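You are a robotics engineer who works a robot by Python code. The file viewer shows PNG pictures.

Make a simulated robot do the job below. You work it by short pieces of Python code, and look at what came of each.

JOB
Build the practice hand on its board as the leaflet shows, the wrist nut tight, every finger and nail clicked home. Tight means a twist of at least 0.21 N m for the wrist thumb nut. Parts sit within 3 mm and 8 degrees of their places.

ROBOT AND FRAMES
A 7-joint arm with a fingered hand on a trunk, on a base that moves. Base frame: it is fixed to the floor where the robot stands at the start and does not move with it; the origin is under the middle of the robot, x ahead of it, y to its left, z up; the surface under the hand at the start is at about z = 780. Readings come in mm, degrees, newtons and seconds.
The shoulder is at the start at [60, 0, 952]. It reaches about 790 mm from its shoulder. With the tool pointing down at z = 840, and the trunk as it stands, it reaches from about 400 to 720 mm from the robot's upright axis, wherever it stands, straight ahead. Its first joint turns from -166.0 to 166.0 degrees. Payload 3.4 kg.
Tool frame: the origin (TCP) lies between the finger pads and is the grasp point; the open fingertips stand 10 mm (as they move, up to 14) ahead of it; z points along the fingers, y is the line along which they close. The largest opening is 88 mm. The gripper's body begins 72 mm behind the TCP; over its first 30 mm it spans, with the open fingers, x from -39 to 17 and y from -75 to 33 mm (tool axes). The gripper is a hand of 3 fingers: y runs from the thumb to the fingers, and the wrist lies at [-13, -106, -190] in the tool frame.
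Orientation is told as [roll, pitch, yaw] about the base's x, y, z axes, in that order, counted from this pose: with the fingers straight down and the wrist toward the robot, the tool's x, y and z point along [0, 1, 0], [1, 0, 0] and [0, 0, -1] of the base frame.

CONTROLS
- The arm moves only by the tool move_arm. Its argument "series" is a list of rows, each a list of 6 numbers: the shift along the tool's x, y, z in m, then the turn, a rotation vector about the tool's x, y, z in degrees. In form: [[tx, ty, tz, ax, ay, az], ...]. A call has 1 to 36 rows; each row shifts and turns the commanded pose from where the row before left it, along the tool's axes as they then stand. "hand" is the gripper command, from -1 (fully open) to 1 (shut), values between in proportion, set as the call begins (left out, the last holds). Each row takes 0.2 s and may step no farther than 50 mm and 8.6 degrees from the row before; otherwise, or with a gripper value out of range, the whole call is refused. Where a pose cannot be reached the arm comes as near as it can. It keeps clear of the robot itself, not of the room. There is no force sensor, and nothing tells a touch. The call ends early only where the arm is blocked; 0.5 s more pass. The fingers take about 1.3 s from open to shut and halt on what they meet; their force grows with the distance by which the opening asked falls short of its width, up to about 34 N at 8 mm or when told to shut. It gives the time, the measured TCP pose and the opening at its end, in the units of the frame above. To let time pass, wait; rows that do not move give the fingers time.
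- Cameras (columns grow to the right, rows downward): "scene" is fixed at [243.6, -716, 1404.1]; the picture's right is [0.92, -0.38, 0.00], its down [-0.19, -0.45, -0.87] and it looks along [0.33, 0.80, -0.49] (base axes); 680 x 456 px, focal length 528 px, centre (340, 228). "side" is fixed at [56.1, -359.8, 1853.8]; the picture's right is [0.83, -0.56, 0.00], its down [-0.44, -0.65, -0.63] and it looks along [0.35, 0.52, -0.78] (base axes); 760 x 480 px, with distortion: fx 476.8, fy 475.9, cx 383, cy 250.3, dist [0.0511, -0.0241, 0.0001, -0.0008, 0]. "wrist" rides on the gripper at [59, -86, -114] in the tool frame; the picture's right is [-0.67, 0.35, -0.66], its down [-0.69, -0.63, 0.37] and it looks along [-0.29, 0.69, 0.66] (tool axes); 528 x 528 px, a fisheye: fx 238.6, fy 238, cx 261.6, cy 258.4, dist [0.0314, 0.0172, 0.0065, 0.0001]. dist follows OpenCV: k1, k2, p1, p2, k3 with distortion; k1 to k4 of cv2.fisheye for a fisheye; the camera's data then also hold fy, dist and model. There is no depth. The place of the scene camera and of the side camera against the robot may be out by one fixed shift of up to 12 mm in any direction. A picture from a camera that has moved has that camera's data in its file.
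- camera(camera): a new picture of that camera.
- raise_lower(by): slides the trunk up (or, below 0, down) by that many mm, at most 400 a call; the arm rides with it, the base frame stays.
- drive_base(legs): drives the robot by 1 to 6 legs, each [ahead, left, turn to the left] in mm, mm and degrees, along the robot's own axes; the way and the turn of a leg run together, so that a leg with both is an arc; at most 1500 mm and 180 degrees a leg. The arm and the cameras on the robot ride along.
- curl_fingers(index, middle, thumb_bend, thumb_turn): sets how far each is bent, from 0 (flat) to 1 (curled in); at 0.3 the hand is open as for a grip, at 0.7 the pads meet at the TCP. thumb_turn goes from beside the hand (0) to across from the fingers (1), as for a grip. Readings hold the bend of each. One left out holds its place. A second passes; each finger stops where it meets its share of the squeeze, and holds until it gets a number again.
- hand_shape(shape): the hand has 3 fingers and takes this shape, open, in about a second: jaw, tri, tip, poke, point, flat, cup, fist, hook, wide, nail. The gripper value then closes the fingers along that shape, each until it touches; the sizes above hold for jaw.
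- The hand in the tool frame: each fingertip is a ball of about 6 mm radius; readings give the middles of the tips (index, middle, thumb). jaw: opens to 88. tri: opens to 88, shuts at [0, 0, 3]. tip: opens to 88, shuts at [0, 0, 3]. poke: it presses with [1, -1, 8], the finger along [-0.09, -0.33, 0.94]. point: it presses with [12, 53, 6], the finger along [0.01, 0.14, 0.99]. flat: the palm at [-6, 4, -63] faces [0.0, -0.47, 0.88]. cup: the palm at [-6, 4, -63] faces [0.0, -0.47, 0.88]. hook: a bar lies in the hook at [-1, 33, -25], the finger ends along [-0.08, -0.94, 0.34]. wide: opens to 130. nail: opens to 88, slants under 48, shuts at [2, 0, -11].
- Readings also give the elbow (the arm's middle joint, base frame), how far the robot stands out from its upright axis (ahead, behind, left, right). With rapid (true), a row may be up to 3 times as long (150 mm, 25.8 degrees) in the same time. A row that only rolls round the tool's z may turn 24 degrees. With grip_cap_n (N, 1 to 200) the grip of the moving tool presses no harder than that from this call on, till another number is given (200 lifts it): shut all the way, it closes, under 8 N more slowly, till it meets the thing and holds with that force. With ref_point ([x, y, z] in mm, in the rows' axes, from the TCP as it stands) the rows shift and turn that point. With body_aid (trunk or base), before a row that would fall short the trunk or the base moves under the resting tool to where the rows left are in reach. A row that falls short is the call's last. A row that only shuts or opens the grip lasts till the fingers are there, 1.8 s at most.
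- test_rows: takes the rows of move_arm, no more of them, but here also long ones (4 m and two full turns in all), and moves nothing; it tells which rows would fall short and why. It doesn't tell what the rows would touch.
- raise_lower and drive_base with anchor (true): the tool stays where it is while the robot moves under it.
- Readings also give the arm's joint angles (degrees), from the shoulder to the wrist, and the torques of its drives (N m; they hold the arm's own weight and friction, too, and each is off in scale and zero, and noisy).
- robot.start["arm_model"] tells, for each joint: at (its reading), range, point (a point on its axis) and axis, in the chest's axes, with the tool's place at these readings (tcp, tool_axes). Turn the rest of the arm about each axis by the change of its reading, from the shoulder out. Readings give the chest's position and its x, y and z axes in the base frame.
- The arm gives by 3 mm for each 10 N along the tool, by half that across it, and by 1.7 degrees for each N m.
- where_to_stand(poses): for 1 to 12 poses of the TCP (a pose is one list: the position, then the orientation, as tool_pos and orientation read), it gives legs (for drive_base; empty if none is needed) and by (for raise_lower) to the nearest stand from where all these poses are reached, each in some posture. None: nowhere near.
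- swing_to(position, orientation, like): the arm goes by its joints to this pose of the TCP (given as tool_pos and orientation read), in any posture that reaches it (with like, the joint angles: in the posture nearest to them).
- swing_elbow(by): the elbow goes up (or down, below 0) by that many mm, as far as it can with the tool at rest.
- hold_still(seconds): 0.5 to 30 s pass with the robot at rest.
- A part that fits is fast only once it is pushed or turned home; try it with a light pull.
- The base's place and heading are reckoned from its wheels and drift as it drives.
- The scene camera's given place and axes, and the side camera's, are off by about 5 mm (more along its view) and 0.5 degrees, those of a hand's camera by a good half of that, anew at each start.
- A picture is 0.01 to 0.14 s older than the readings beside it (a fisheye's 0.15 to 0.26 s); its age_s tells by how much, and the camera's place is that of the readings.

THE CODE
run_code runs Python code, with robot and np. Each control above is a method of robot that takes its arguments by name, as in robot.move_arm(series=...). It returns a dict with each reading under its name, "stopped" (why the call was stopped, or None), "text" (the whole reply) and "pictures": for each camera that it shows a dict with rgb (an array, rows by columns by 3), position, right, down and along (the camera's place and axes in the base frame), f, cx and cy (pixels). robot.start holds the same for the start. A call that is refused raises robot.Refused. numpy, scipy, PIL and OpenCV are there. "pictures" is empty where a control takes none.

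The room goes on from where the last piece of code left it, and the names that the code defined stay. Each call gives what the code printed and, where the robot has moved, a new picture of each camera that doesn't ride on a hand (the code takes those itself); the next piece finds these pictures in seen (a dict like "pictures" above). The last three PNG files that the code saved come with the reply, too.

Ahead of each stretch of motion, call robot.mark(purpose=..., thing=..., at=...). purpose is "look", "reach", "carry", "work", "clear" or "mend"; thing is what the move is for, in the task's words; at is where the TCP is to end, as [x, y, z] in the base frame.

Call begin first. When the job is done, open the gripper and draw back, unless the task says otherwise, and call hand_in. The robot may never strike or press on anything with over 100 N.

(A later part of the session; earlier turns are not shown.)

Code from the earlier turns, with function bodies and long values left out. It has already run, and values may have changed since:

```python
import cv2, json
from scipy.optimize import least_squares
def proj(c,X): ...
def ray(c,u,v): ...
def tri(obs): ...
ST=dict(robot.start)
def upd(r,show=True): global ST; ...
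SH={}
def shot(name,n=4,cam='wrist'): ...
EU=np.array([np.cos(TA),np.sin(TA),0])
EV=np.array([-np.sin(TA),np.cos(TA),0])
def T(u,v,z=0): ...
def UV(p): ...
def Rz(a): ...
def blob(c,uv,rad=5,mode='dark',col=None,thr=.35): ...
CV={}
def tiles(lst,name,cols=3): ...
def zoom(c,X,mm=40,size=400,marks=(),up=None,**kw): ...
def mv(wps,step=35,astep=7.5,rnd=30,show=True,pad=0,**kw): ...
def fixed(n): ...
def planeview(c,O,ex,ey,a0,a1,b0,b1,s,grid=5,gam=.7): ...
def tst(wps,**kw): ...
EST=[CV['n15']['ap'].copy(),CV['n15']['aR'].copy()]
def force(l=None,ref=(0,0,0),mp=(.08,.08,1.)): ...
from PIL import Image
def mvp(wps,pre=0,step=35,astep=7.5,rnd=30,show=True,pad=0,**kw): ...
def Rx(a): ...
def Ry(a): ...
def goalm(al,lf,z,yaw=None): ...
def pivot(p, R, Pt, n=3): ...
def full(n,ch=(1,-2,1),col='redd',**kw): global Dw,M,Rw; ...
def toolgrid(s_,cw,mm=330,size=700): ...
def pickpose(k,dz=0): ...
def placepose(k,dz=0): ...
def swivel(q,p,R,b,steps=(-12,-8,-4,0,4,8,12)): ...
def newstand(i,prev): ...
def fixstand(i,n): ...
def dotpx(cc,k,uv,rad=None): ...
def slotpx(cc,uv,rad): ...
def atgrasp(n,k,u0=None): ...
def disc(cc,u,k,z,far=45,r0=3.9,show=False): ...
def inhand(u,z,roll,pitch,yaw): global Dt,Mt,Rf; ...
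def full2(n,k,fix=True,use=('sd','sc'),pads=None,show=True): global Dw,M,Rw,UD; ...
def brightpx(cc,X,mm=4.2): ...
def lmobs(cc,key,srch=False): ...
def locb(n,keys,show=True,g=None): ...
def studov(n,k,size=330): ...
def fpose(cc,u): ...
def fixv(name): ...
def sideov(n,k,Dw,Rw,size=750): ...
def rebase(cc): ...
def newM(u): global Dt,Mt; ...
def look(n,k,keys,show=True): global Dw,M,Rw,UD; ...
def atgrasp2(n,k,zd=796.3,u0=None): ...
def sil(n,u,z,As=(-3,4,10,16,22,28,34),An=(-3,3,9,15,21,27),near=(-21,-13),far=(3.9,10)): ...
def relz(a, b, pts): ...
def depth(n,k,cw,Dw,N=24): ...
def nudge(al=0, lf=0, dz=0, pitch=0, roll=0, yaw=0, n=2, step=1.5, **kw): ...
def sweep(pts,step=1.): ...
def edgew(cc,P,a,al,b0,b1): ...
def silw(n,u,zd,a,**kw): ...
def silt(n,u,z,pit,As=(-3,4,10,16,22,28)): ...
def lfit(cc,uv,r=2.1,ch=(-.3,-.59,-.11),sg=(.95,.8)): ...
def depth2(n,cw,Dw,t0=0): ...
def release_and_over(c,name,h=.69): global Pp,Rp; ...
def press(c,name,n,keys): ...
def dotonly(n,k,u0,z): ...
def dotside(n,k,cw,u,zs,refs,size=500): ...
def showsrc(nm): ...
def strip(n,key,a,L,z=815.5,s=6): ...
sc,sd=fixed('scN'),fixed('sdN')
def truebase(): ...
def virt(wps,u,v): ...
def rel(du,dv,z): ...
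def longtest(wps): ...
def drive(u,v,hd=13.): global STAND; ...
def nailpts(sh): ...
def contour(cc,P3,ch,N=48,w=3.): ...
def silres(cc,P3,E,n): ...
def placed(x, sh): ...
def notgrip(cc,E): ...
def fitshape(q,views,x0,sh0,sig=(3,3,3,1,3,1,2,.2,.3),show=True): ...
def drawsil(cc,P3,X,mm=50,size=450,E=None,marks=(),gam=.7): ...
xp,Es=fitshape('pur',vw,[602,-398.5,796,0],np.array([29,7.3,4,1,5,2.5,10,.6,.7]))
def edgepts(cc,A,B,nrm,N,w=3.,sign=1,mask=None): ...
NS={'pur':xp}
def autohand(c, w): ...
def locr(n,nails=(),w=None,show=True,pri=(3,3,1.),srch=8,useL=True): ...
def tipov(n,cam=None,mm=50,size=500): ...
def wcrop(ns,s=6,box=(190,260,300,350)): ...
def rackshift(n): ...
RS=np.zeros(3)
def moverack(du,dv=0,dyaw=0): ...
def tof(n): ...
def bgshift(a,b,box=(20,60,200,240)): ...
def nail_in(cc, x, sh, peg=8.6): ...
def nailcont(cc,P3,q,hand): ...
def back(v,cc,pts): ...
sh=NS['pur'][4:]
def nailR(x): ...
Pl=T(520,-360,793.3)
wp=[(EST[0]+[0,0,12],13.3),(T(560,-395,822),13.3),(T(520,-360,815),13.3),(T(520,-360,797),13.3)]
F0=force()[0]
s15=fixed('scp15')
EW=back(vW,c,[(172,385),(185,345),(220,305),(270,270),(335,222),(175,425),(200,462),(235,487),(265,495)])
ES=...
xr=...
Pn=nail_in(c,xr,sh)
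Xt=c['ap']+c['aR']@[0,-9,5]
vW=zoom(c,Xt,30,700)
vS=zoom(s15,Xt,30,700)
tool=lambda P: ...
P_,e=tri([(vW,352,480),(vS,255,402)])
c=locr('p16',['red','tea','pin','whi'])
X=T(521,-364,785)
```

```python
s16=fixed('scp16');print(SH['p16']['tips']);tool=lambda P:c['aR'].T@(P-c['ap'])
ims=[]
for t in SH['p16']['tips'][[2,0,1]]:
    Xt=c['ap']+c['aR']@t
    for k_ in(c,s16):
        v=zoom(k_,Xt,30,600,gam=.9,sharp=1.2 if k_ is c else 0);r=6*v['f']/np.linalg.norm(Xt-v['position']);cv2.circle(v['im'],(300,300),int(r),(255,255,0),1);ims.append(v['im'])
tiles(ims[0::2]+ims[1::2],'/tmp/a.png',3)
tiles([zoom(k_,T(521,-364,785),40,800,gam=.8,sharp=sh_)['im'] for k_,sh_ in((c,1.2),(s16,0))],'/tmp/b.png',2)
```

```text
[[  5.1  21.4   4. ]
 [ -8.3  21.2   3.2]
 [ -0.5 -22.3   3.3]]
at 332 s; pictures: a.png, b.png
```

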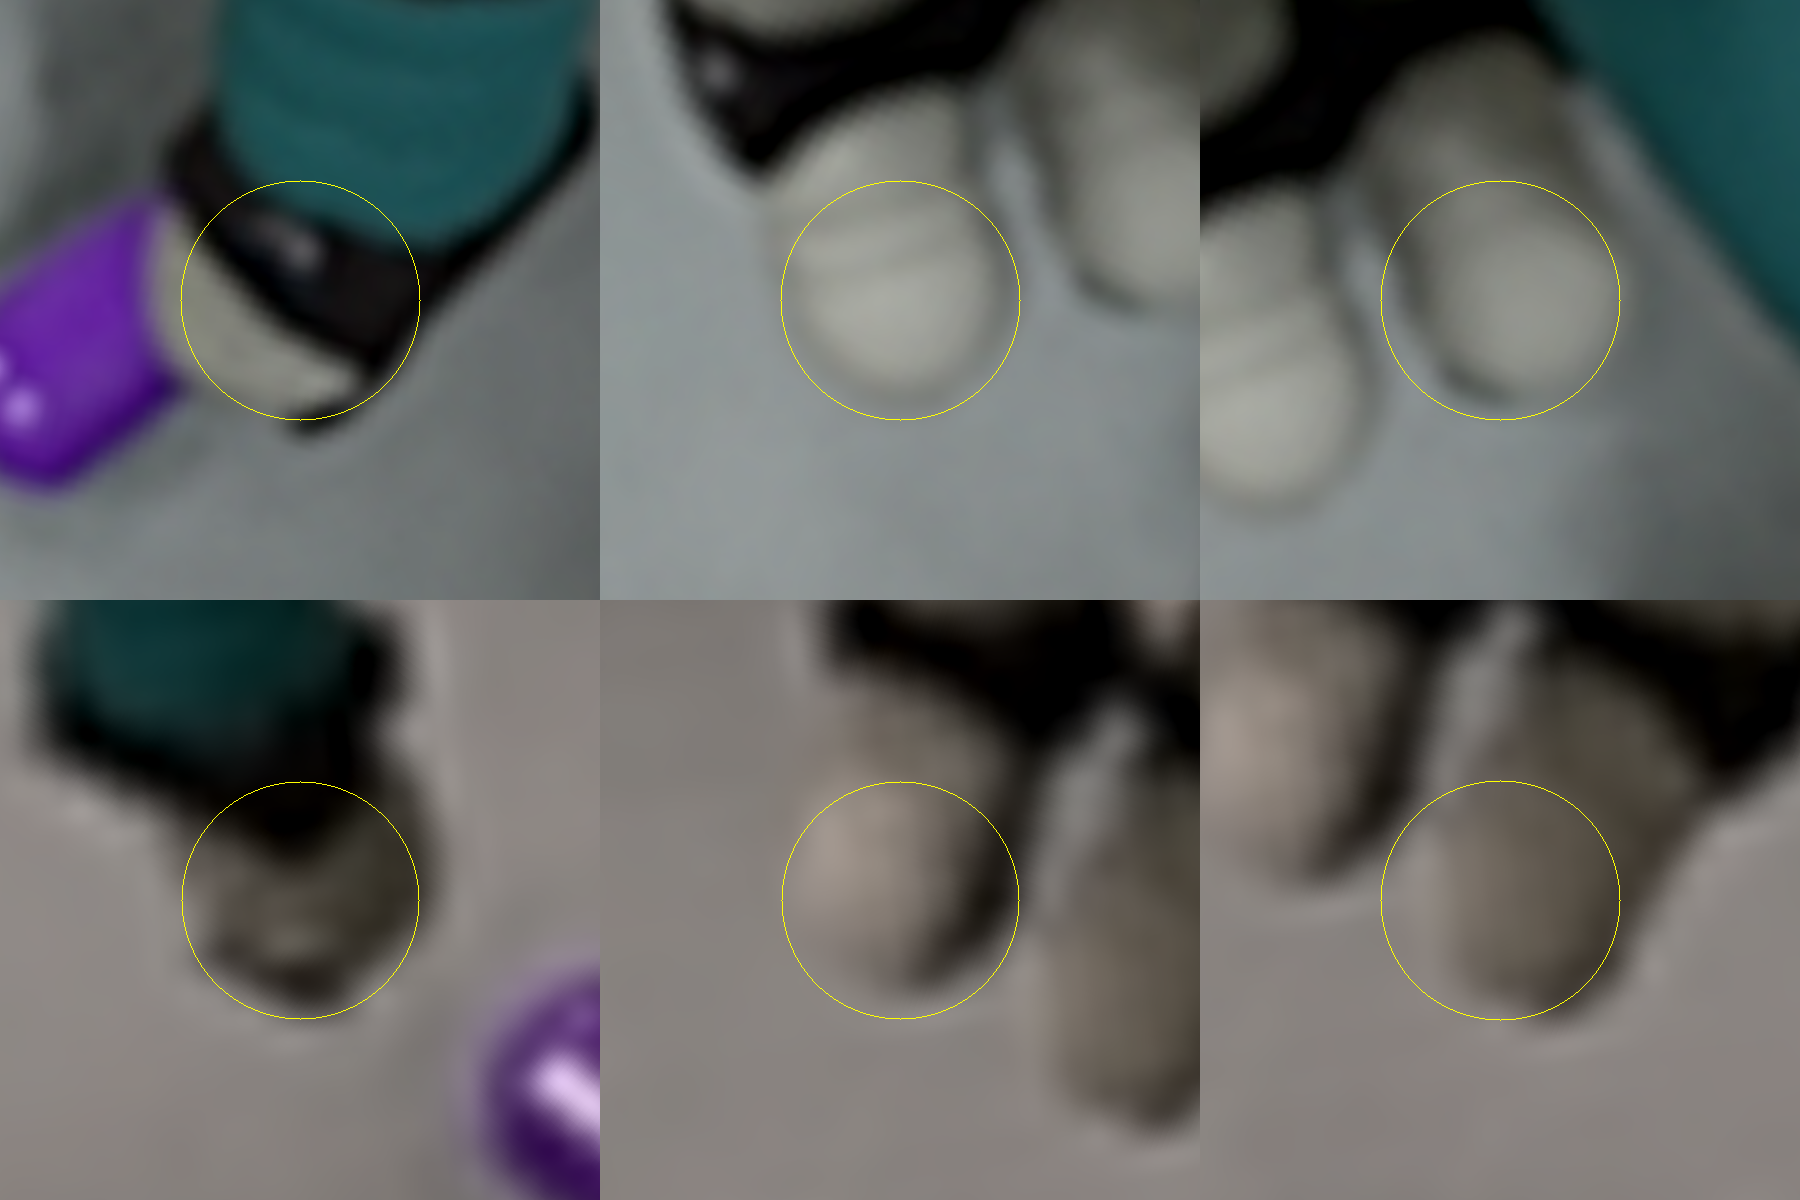

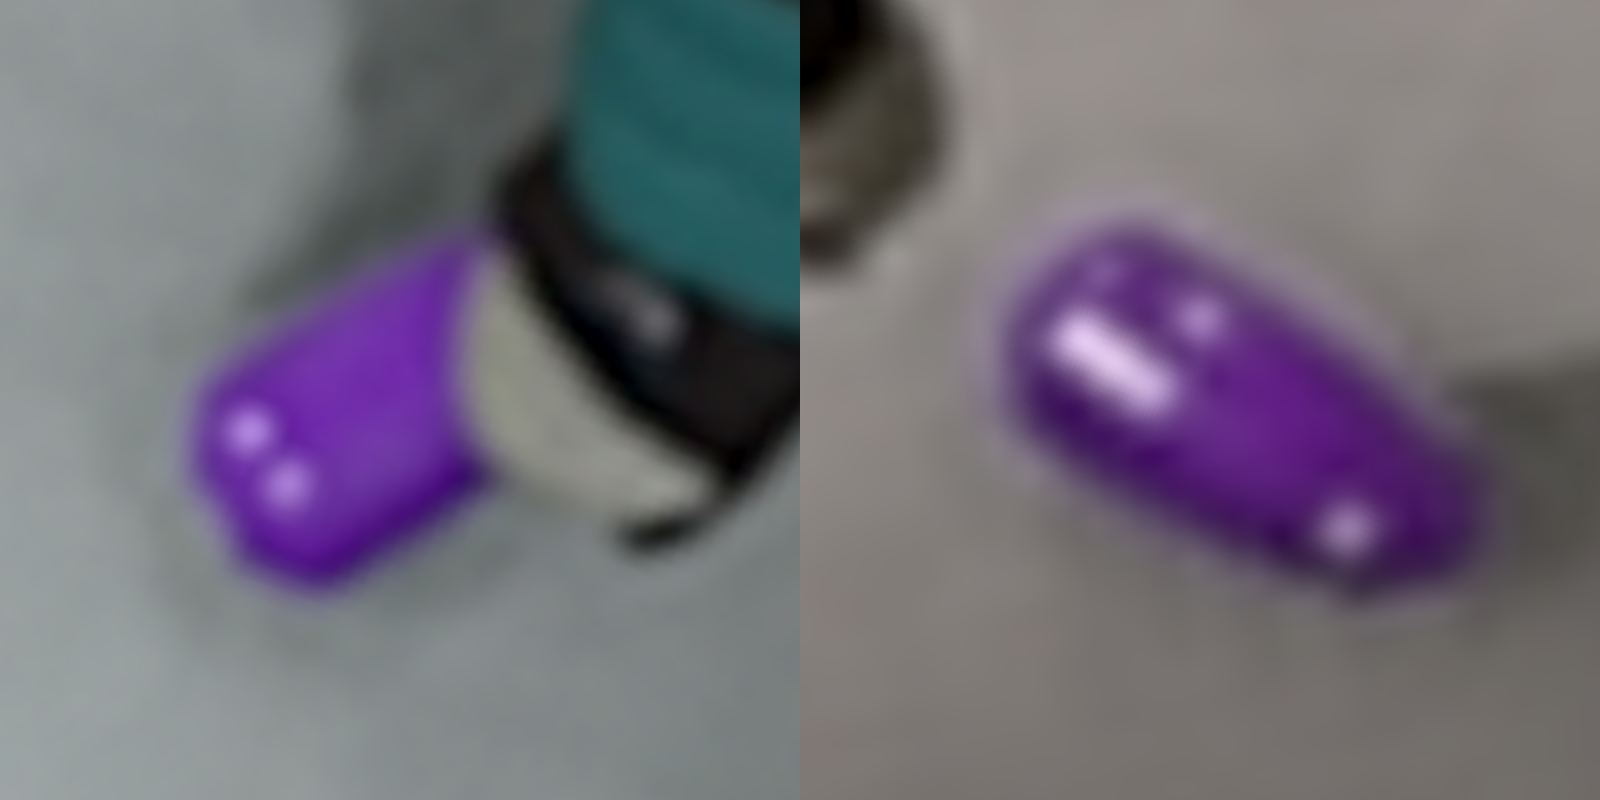

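```python
def wpose(x,sh,peg=8.6):
    Q=Rz(283+x[5])@Ry(-x[4])@Rx(x[3]);return T(*x[:3])+(nailpts(sh)-[peg,0,0])@Q.T
x=np.r_[520,-360,785.5,0,-10,0,29,6.6,4,2.5,4,2.5,10,.5,.8];sh0=x[6:].copy();sg=np.array([2,1,1.5,1.5,1.5,.7,2,.15,.3])
vW=zoom(c,T(521,-364,785),40,800);vS=zoom(s16,T(521,-364,785),40,800)
EW=back(vW,c,[(190,440),(205,385),(250,345),(320,300),(390,258),(460,222),(203,500),(240,562),(285,590),(330,595),(400,548),(480,490)])
ES=back(vS,s16,[(a-800,b) for a,b in[(1000,370),(1015,300),(1075,235),(1130,213),(1200,235),(1300,300),(1400,380),(1470,450),(1492,510),(1470,570),(1400,600),(1320,592),(1200,545),(1100,490),(1025,435)]])
for r0 in(-25,0,25):
    x[3]=r0
    f=lambda x:np.r_[silres(c,wpose(x[:6],x[6:]),EW,None)/.25,silres(s16,wpose(x[:6],x[6:]),ES,None)/.2,(x[6:]-sh0)/sg,(x[3]-r0)/10]
    s=least_squares(f,x,bounds=([-np.inf]*6+[15,3,1,0,1,1.2,2,.3,.1],np.inf));P=wpose(s.x[:6],s.x[6:]);print(s.x,'cost %.1f'%s.cost,'low',UV(P[P[:,2].argmin()]))
    if r0==0: xt=s.x;print(np.sqrt(np.diag(np.linalg.inv(s.jac.T@s.jac))))
P=wpose(xt[:6],xt[6:])
tiles([drawsil(k_,P,T(521,-364,785),40,600,gam=.8) for k_ in(c,s16)],'/tmp/a.png',2)
ims=[zoom(CV[n],T(*NS[q][:3])+T(0,-8,0),34,450,gain=2.2,gam=.8,sharp=1)['im'] for n,q in(('p0','pur'),('p1','pur'),('p11','pur'),('p12','pur'),('p1','red'),('p11','red'),('p11','tea'),('p12','whi'))]
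tiles(ims,'/tmp/b.png',4)
```

```text
[ 520.4  -361.86  780.69  -15.34   -3.94    7.66   26.66    5.19    6.35    4.48    3.99    2.6    10.02    0.48    0.95] cost 15.3 low [ 525.8  -373.71  778.79]
[ 522.21 -362.1   781.43   15.18    3.26    2.64   26.96    5.86    5.16    4.92    3.78    2.02    9.33    0.35    1.  ] cost 13.2 low [ 516.37 -357.09  779.61]
[0.28 0.34 0.47 3.18 3.12 2.3  0.66 0.14 1.15 0.8  0.73 0.45 1.71 0.05 0.28]
[ 522.35 -361.91  781.99   23.28    2.56    2.78   27.13    6.12    4.05    4.81    3.76    1.85    9.69    0.36    0.93] cost 12.7 low [ 516.52 -357.67  779.37]
at 332 s; pictures: a.png, b.png
```

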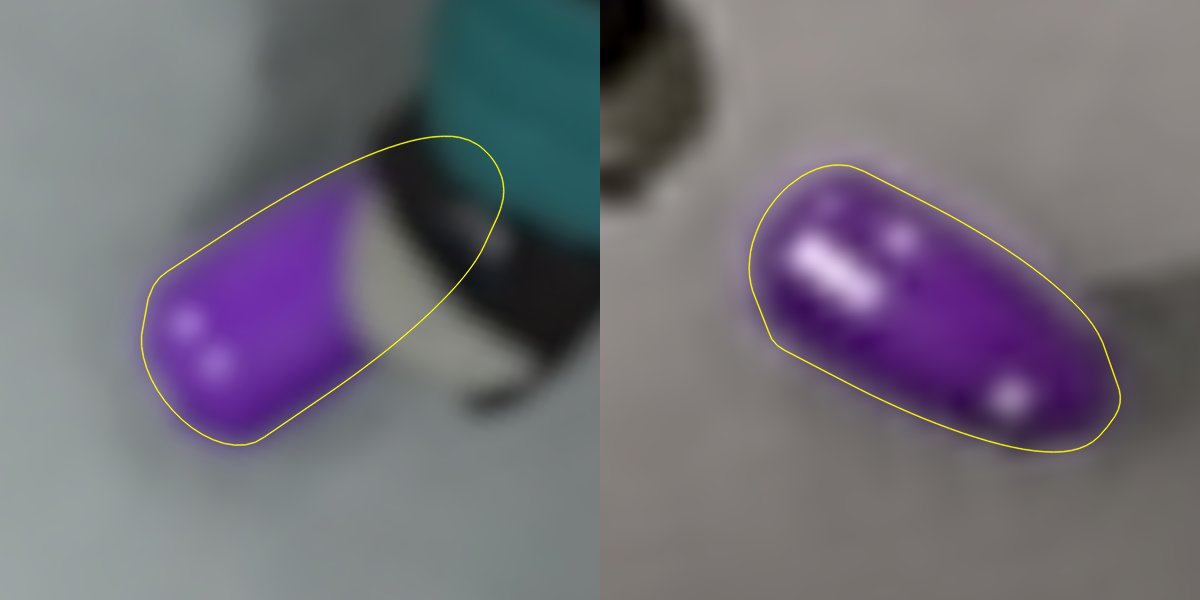

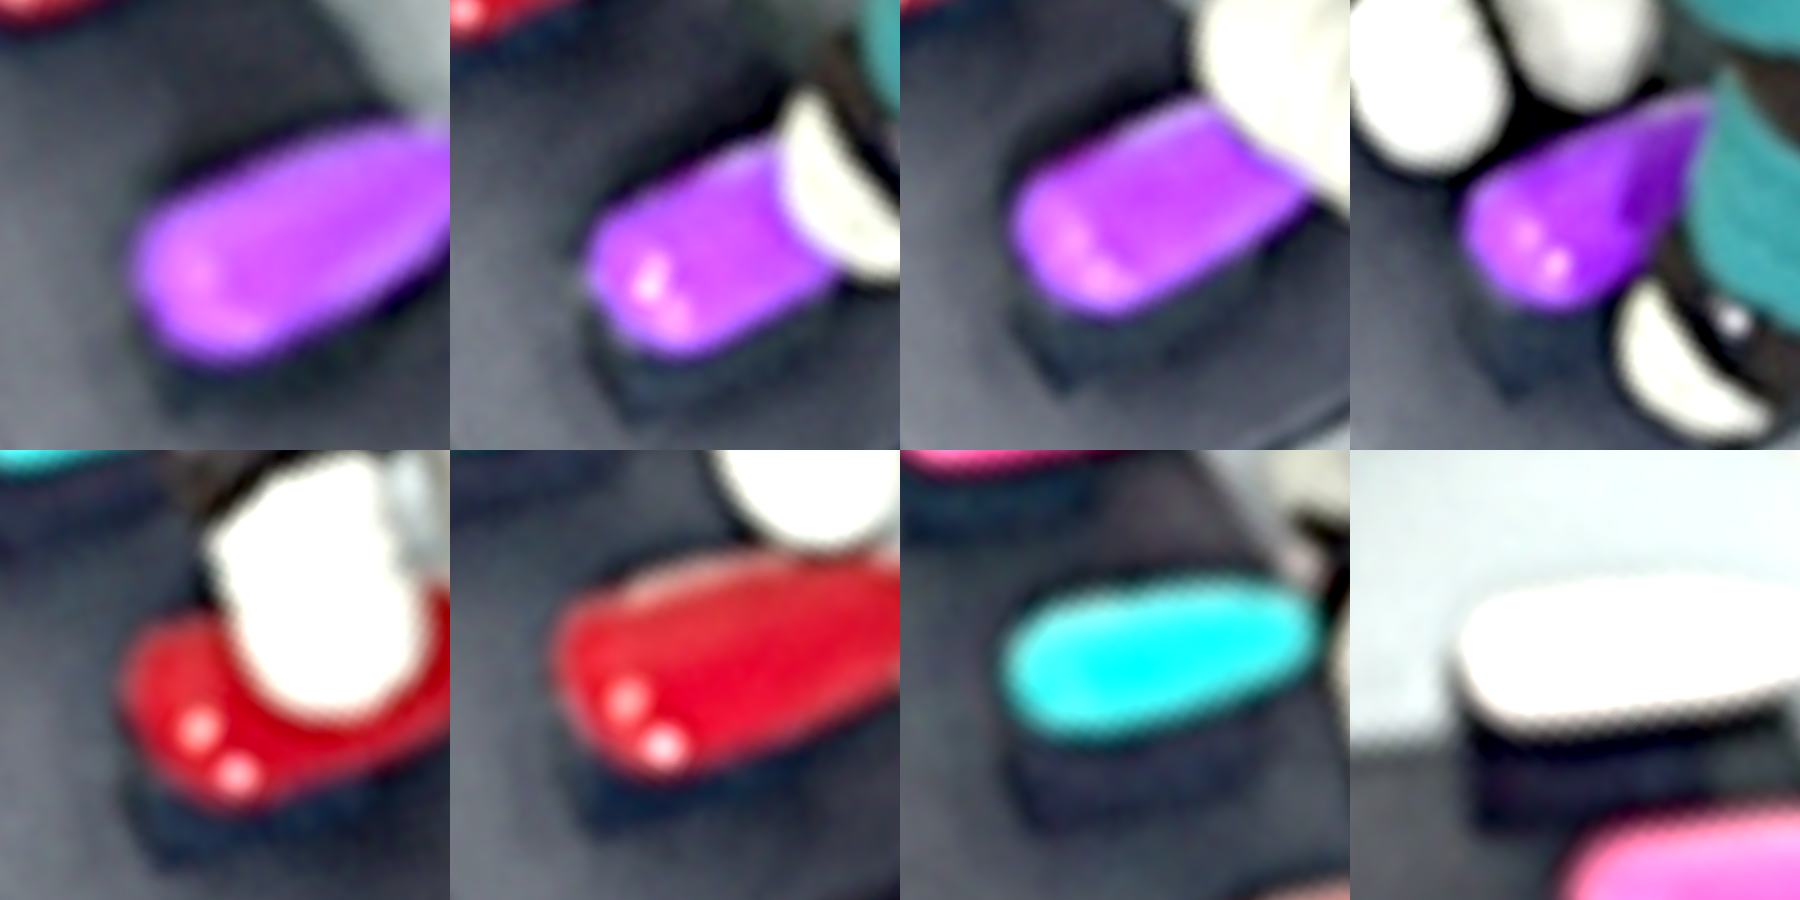

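```python
def msk(cc,E,w):
    m=cv2.erode(autohand(cc,w),np.ones((2,2),np.uint8));return m[E[:,1].round().astype(int),E[:,0].round().astype(int)]>0
Pr=wpose([602.1,-408,796.2,0,0,-.9],xp[4:]);Pt=wpose([521.5,-361.5,784,20,0,3],xp[4:])
xj=np.r_[602.1,-408,796,-.5,521.5,-361.5,783.5,20,0,3,xp[4:]];shp=xp[4:].copy();sg=np.array([2,1,2,2,1.5,.7,2,.15,.3])
views=[(sc,0,(0,0,1),None),(sd,0,(0,0,1),None),(CV['p0'],0,(0,0,1),None),(CV['p1'],0,(0,0,1),notgrip),(CV['p2'],0,(0,0,1),lambda cc,E:msk(cc,E,23.7)),(c,1,(0,-1,0),lambda cc,E:(E[:,0]<np.percentile(E[:,0],52))),(s16,1,(0,-1,0),None)]
def mod(x,i): return wpose([x[0],x[1],x[2],0,0,x[3]] if i==0 else x[4:10],x[10:])
for it in range(3):
    Es=[]
    for cc,i,ch,fil in views:
        E,n,ct=contour(cc,mod(xj,i),ch,w=3 if cc.get('model')=='fisheye' else 2.);ok=ct>.55*np.median(ct)
        if fil: ok&=fil(cc,E)
        Es.append(E[ok])
    def f(x):
        P=[mod(x,0),mod(x,1)];return np.concatenate([silres(v[0],P[v[1]],E,None)/.25 for v,E in zip(views,Es)]+[(x[10:]-shp)/sg,[x[3]/2]])
    s=least_squares(f,xj,loss='soft_l1',bounds=([-np.inf]*10+[15,3,1,0,1,1.2,2,.3,.1],np.inf));xj=s.x
sd_=np.sqrt(np.diag(np.linalg.inv(s.jac.T@s.jac)));print(xj[:4],xj[4:10],xj[10:],'\n',sd_);P=mod(xj,1);print('low',UV(P[P[:,2].argmin()]))
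tiles([drawsil(v[0],mod(xj,v[1]),mod(xj,v[1]).mean(0),40,450,E=E) for v,E in zip(views,Es)]+[np.zeros((450,450,3),np.uint8)],'/tmp/a.png',4)
```

```text
[ 601.81 -407.95  796.97    1.14] [ 521.33 -361.47  784.27   45.41    2.35    1.42] [28.18  6.35  3.91  0.46  6.18  2.47 11.78  0.47  1.09] 
 [0.13 0.1  0.22 0.36 0.19 0.14 0.25 3.4  1.6  1.24 0.35 0.09 0.84 0.5  0.77 0.23 1.16 0.06 0.39]
low [ 516.82 -358.11  779.64]
at 332 s; pictures: a.png
```

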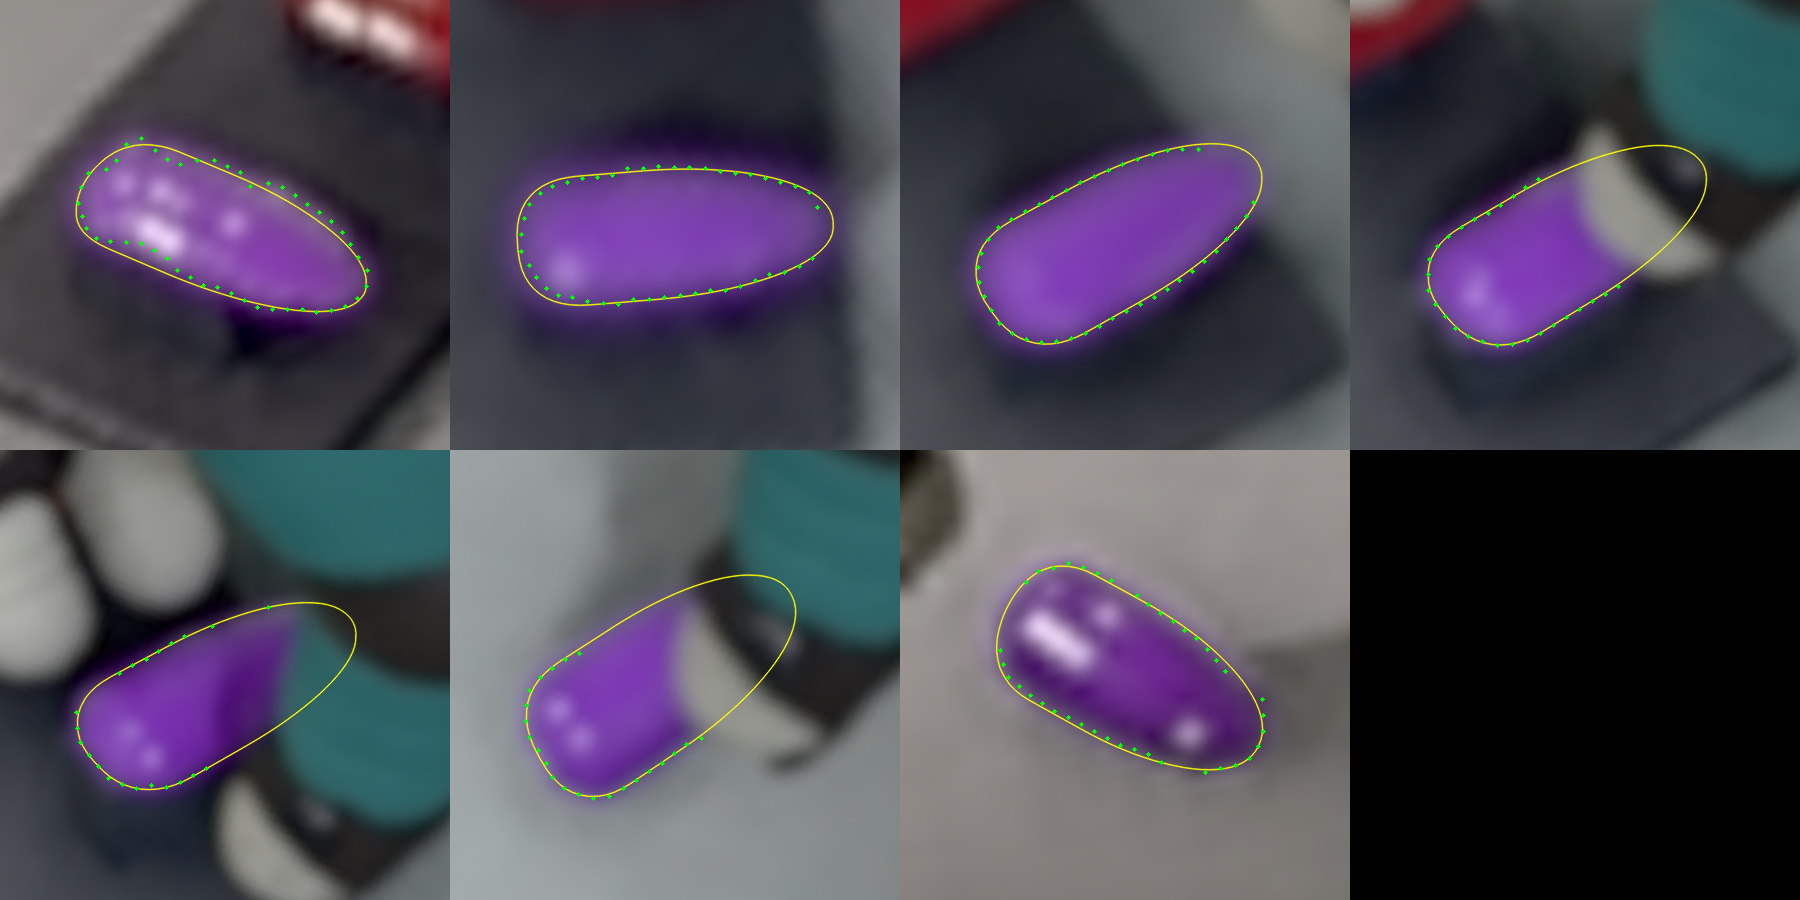

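```python
robot.mark(purpose='reach',thing='purple nail',at=[float(v) for v in T(521,-361,778)])
rebase(c)
upd(robot.hand_shape(shape='nail'))
mvp([(EST[0],EST[1])],hand=.48,grip_cap_n=200,pad=1);print(ST['fingertips'],ST['bend'])
shot('p17',40);shot('scp17',40,'scene');c=locr('p17',['red','tea','pin','whi']);s17=fixed('scp17')
ims=[]
for t in SH['p17']['tips'][[2,0]]:
    Xt=c['ap']+c['aR']@t
    for k_ in(c,s17):
        v=zoom(k_,Xt,44,750,gam=.8,sharp=1.2 if k_ is c else 0);cv2.drawMarker(v['im'],(375,375),(255,255,0),cv2.MARKER_CROSS,10,1);ims.append(v['im'])
tiles(ims[0::2]+ims[1::2],'/tmp/a.png',2)
```

```text
t 332.4 pos [589.6, -230.8, 821.5] ori [0.0, -0.3, 13.0] w 83.0 stop None 
  q [63.8, 19.8, 32.9, 114.7, 31.1, 19.9, -62.4] base [92.0, -151.3, 12.6] trunk [-426.0, 164.0]
t 334.5 pos [589.6, -230.8, 821.4] ori [0.0, -0.3, 13.0] w 23.1 stop None 
  q [63.8, 19.8, 32.9, 114.7, 31.1, 19.9, -62.4] base [92.0, -151.3, 12.6] trunk [-426.0, 164.0]
[[1.6, 17.7, -10.1], [-8.2, -3.0, -38.9], [1.1, -17.9, -12.4]] [0.71, 0.93, 0.5, 1.0]
p17 d [ 0.75 -0.83  0.03  0.02 -0.04  0.13] sd [0.24 0.24 0.31] {'L': (50, 0.5), 'left': (16, 0.2), 'whi': (13, 0.8)} 
  at uv [ 519.66 -358.8   821.43] [ 0.01 -0.33 13.14]
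at 335 s; pictures: scene, side, a.png
```

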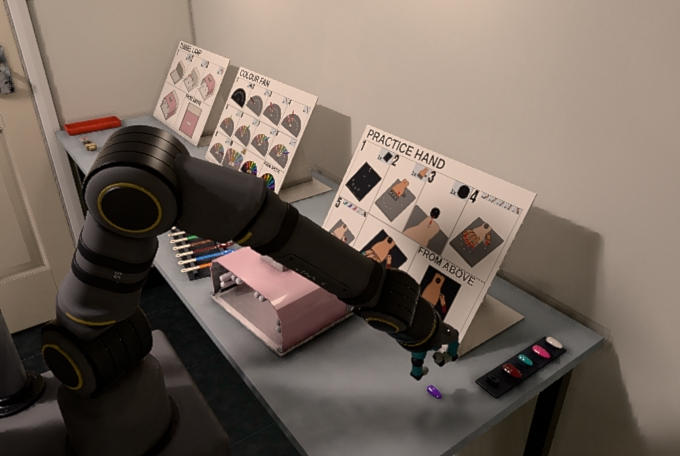

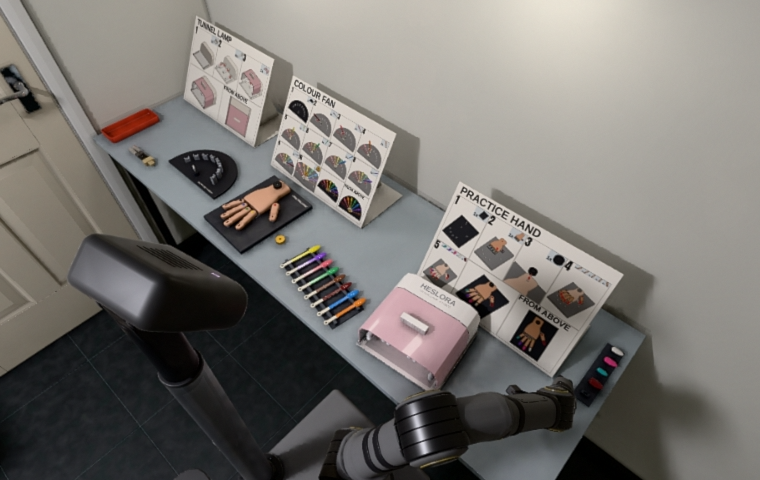

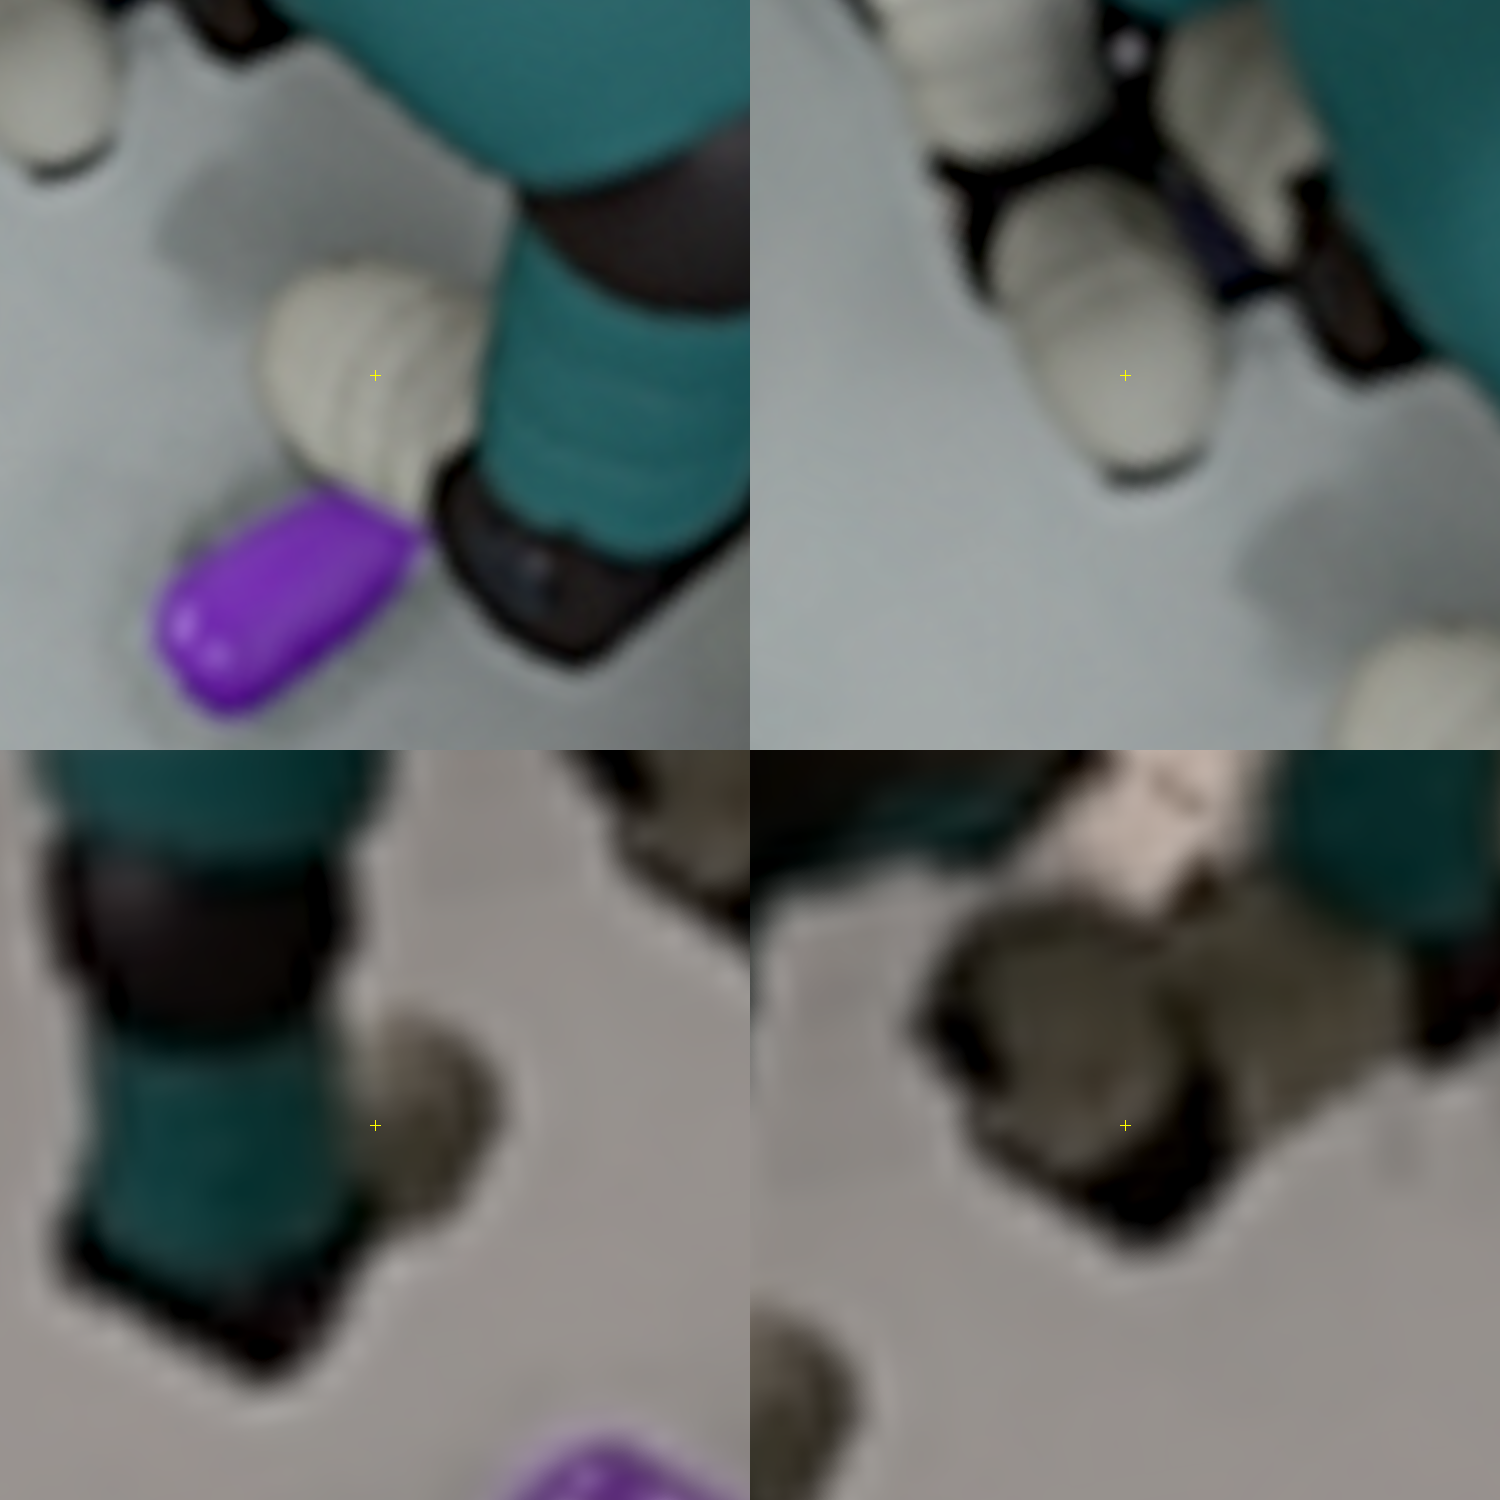

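```python
tips=SH['p17']['tips'];ex,ey,ez=c['aR'].T;W=lambda t:c['ap']+c['aR']@np.array(t,float)
vI=zoom(c,W(tips[0]),44,750);vT=zoom(c,W(tips[2]),44,750);vTs=zoom(s17,W(tips[2]),44,750);vIs=zoom(s17,W(tips[0]),44,750)
for v,t,nm in((vI,tips[0],'idx wrist'),(vT,tips[2],'th wrist'),(vTs,tips[2],'th scene'),(vIs,tips[0],'idx scene')):
    print(nm,[np.round(proj(v,W(t)+e)-proj(v,W(t)),2) for e in(ex,ey,ez)])
def onx(v,p,x):
    o,d=ray(v,*p);o=c['aR'].T@(o-c['ap']);d=c['aR'].T@d;return o+d*(x-o[0])/d[0]
for x_ in(1.5,2.0,2.5): print(x_,'nail mid',onx(vI,(402,470),x_),'tip centre',onx(vI,(380,385),x_),'pad base',onx(vI,(330,250),x_),'knuckle',onx(vI,(300,190),x_))
tool=lambda P:c['aR'].T@(P-c['ap'])
for nm,a,b in(('th knuckle +x corner',(578,668),(62,520)),('th ball',(368,368),(405,370))):
    P_,e=tri([(vT,*a),(vTs,*b)]);print(nm,tool(P_),e)
# earlier scene picture, other side of the hand
c11=CV['p11'];tiles([zoom(k_,W([2,15,-15]),70,750,gam=.55,sharp=.5 if k_ is c else 0,marks=[W([2,y,z]) for y in(15,25,35,45) for z in(-5,-15,-25)])['im'] for k_ in(c,s17)],'/tmp/a.png',2)
```

```text
idx wrist [array([-15.09,   5.35]), array([ -7.96, -10.09]), array([-0.05, 12.57])]
th wrist [array([-13.3 ,   8.16]), array([-10.67, -10.11]), array([-0.06, 10.96])]
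th scene [array([-12.55,  -7.97]), array([11.52, -8.76]), array([ 0.06, 12.24])]
idx scene [array([-12.98,  -7.47]), array([11.03, -8.87]), array([ 0.06, 12.48])]
1.5 nail mid [ 1.5  14.45 -5.08] tip centre [ 1.5  17.26 -9.62] pad base [  1.5   23.56 -15.28] knuckle [  1.5   27.41 -17.07]
2.0 nail mid [ 2.   13.55 -6.08] tip centre [  2.    16.33 -10.58] pad base [  2.    22.58 -16.19] knuckle [  2.    26.39 -17.97]
2.5 nail mid [ 2.5  12.64 -7.09] tip centre [  2.5   15.4  -11.55] pad base [  2.5   21.59 -17.11] knuckle [  2.5   25.37 -18.87]
th knuckle +x corner [  5.68 -40.31 -13.24] [0.55, 0.55]
th ball [  0.52 -16.25 -11.6 ] [0.37, 0.37]
at 335 s; pictures: a.png
```

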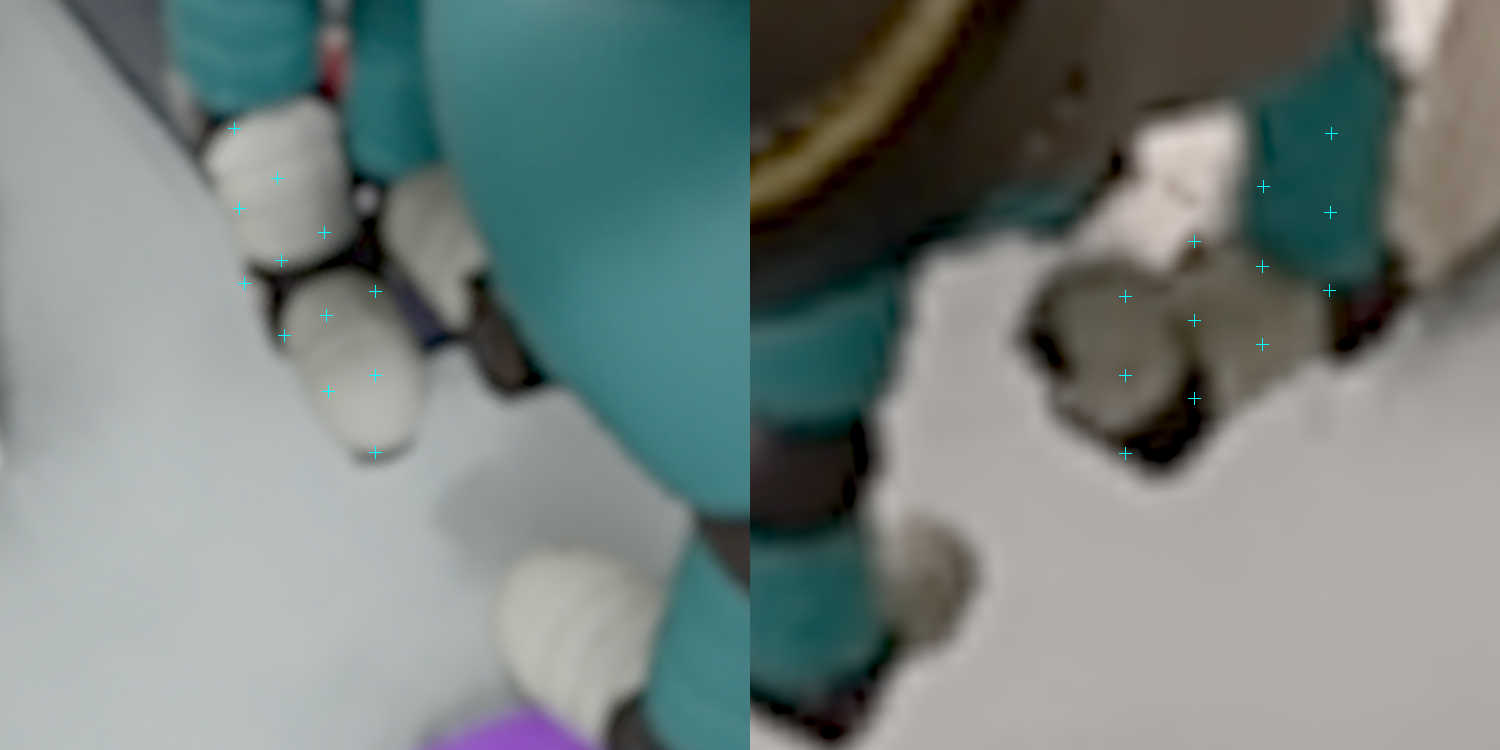

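```python
rebase(c);print(NS['red'][:4],RS)
uR=NS['red'][0];vR=NS['red'][1]-10.5-1.8
robot.mark(purpose='reach',thing='red nail',at=[float(v) for v in T(uR,vR,788.9)])
wp=[(T(uR-25,vR,820),13.4),(T(uR,vR,812),13.4),(T(uR,vR,801),13.4)]
tst(wp,step=30,rnd=10);mv(wp,step=30,rnd=10,hand=.41,pad=1)
shot('e0',12);shot('sce0',20,'scene');rackshift('sce0');c=locr('e0',['tea','pin','whi'],w=23.7);print(ST['fingertips'])
PR=placed(NS['red'][:4],NS['red'][4:]);X=T(uR,vR,800)
tiles([drawsil(c,PR,X,70,700,gam=.55),drawsil(fixed('sce0'),PR,X,70,700,gam=.55)],'/tmp/a.png',2)
```

```text
[ 642.83 -399.12  796.24   -0.13] [ 3.95  0.   -0.05]
6 every row is in reach
fingertips at the last pose, as now bent (base frame): [[738.0, -248.0, 812.0], [720.0, -262.0, 840.0], [704.0, -257.0, 813.0]]
t 336.3 pos [720.6, -253.1, 801.1] ori [-0.2, 0.1, 13.2] w 25.4 stop None 
  q [41.6, 46.0, 16.2, 74.2, 15.5, 30.4, -45.2] base [92.0, -151.3, 12.6] trunk [-426.0, 164.0]
sce0 near 590.9286331200649 right [  -3.27 -429.15]
e0 d [ 0.12 -1.76  1.83 -0.03  0.42  0.26] sd [0.09 0.09 0.26] {'L': (4, 1.3), 'left': (40, 0.2), 'near': (12, 0.3), 'pin': (11, 0.6), 'whi': (21, 0.4)} 
  at uv [ 641.63 -411.6   802.92] [-0.08  0.57 13.41]
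[[2.8, 19.1, -10.5], [-8.2, -3.0, -38.9], [0.6, -18.6, -11.7]]
at 336 s; pictures: scene, side, a.png
```

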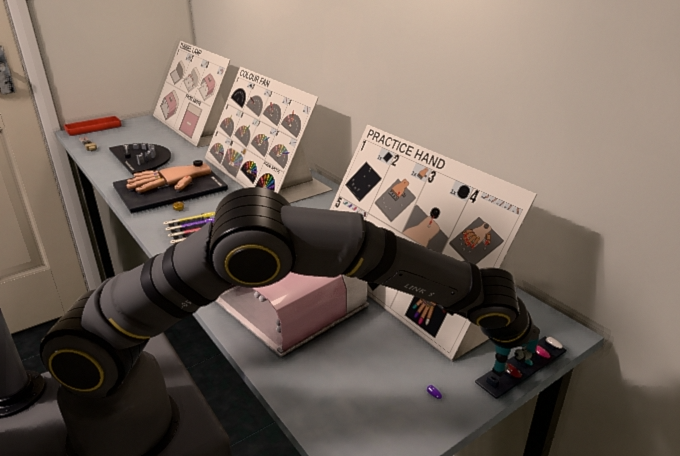

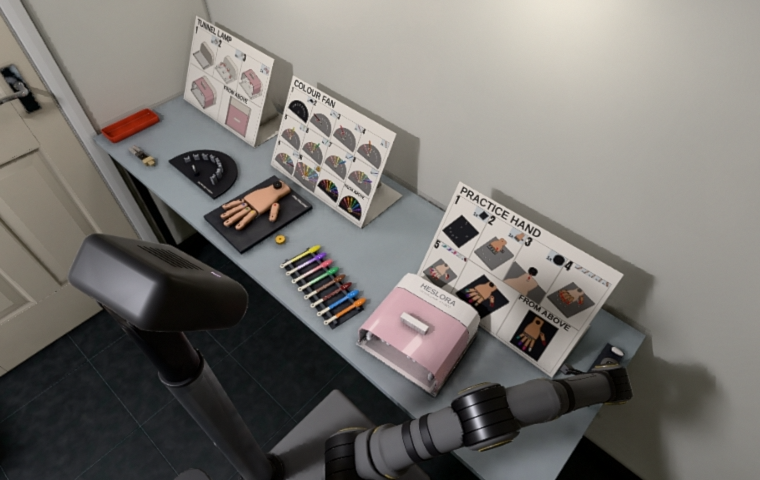

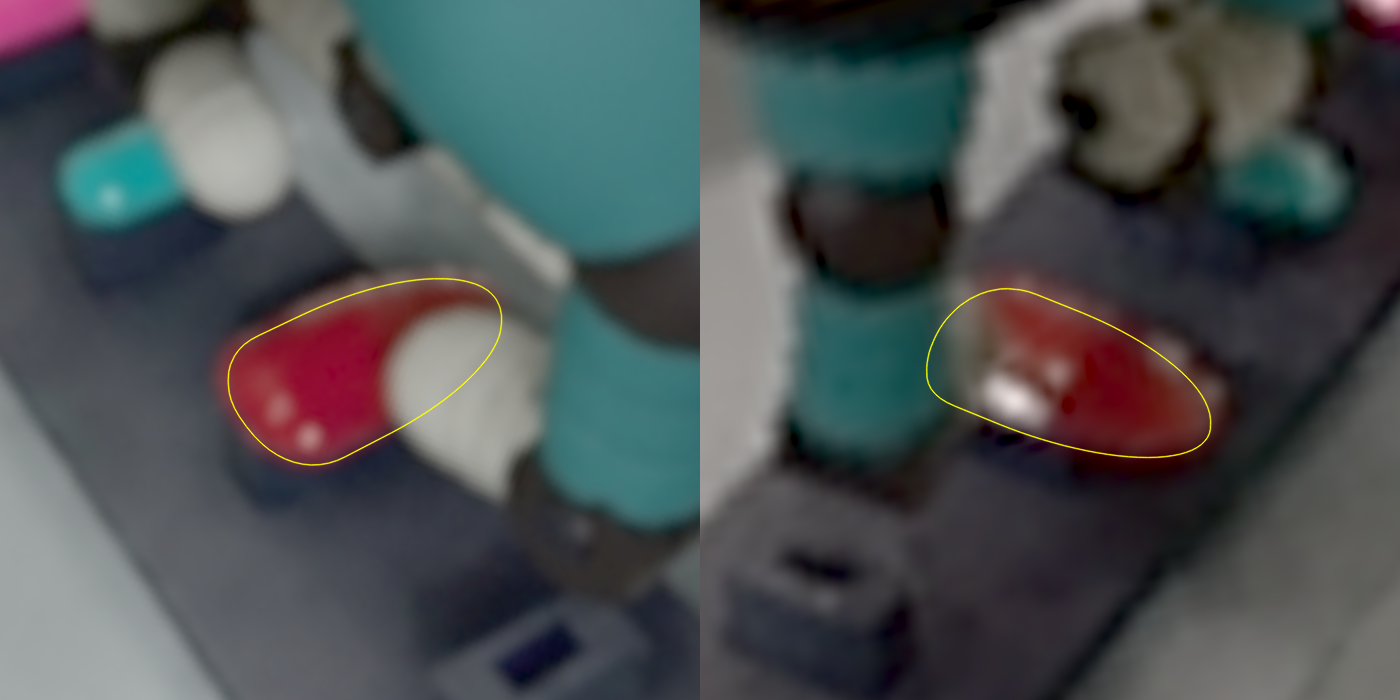

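```python
shot('e0',30);shot('sce0',40,'scene');c=locr('e0',['red','tea','pin','whi'],w=20);se=fixed('sce0');Xp=T(606,-408,795)
uw=blob(c,proj(c,Xp),6,'dark',thr=.45);us=blob(se,proj(se,Xp),3,'dark',thr=.45)
P_,e=tri([(c,*uw),(se,*us)]);print(UV(P_),e)
for n in('scp15','scp16','scp17'):
    k_=fixed(n);u_=blob(k_,proj(k_,Xp),3,'dark',thr=.45);print(n,UV(tri([(c,*uw),(k_,*u_)])[0]))
z_=P_[2]
ims=[planeview(k_,T(606,-408,z_),-EV,EU,-15,15,-14,12,25,grid=2,gam=.5) for k_ in(c,fixed('scp17'))]
Image.fromarray(np.hstack(ims)).save('/tmp/a.png')
tiles([zoom(k_,Xp-[0,0,3],36,700,gain=2.5,gam=.8,sharp=sh_)['im'] for k_,sh_ in((c,1),(fixed('scp17'),0))],'/tmp/b.png',2)
```

```text
e0 d [ 0.16 -1.86  1.57  0.14  0.34  0.29] sd [0.09 0.09 0.26] {'L': (4, 1.5), 'left': (40, 0.2), 'near': (12, 0.3), 'red': (9, 1.0), 'pin': (11, 0.6), 'whi': (21, 0.4)} 
  at uv [ 641.64 -411.71  802.66] [ 0.08  0.45 13.44]
[ 606.03 -407.54  797.39] [0.36, 0.36]
scp15 [ 605.96 -408.31  792.98]
scp16 [ 606.05 -408.34  793.08]
scp17 [ 606.07 -408.12  794.34]
at 336 s; pictures: a.png, b.png
```

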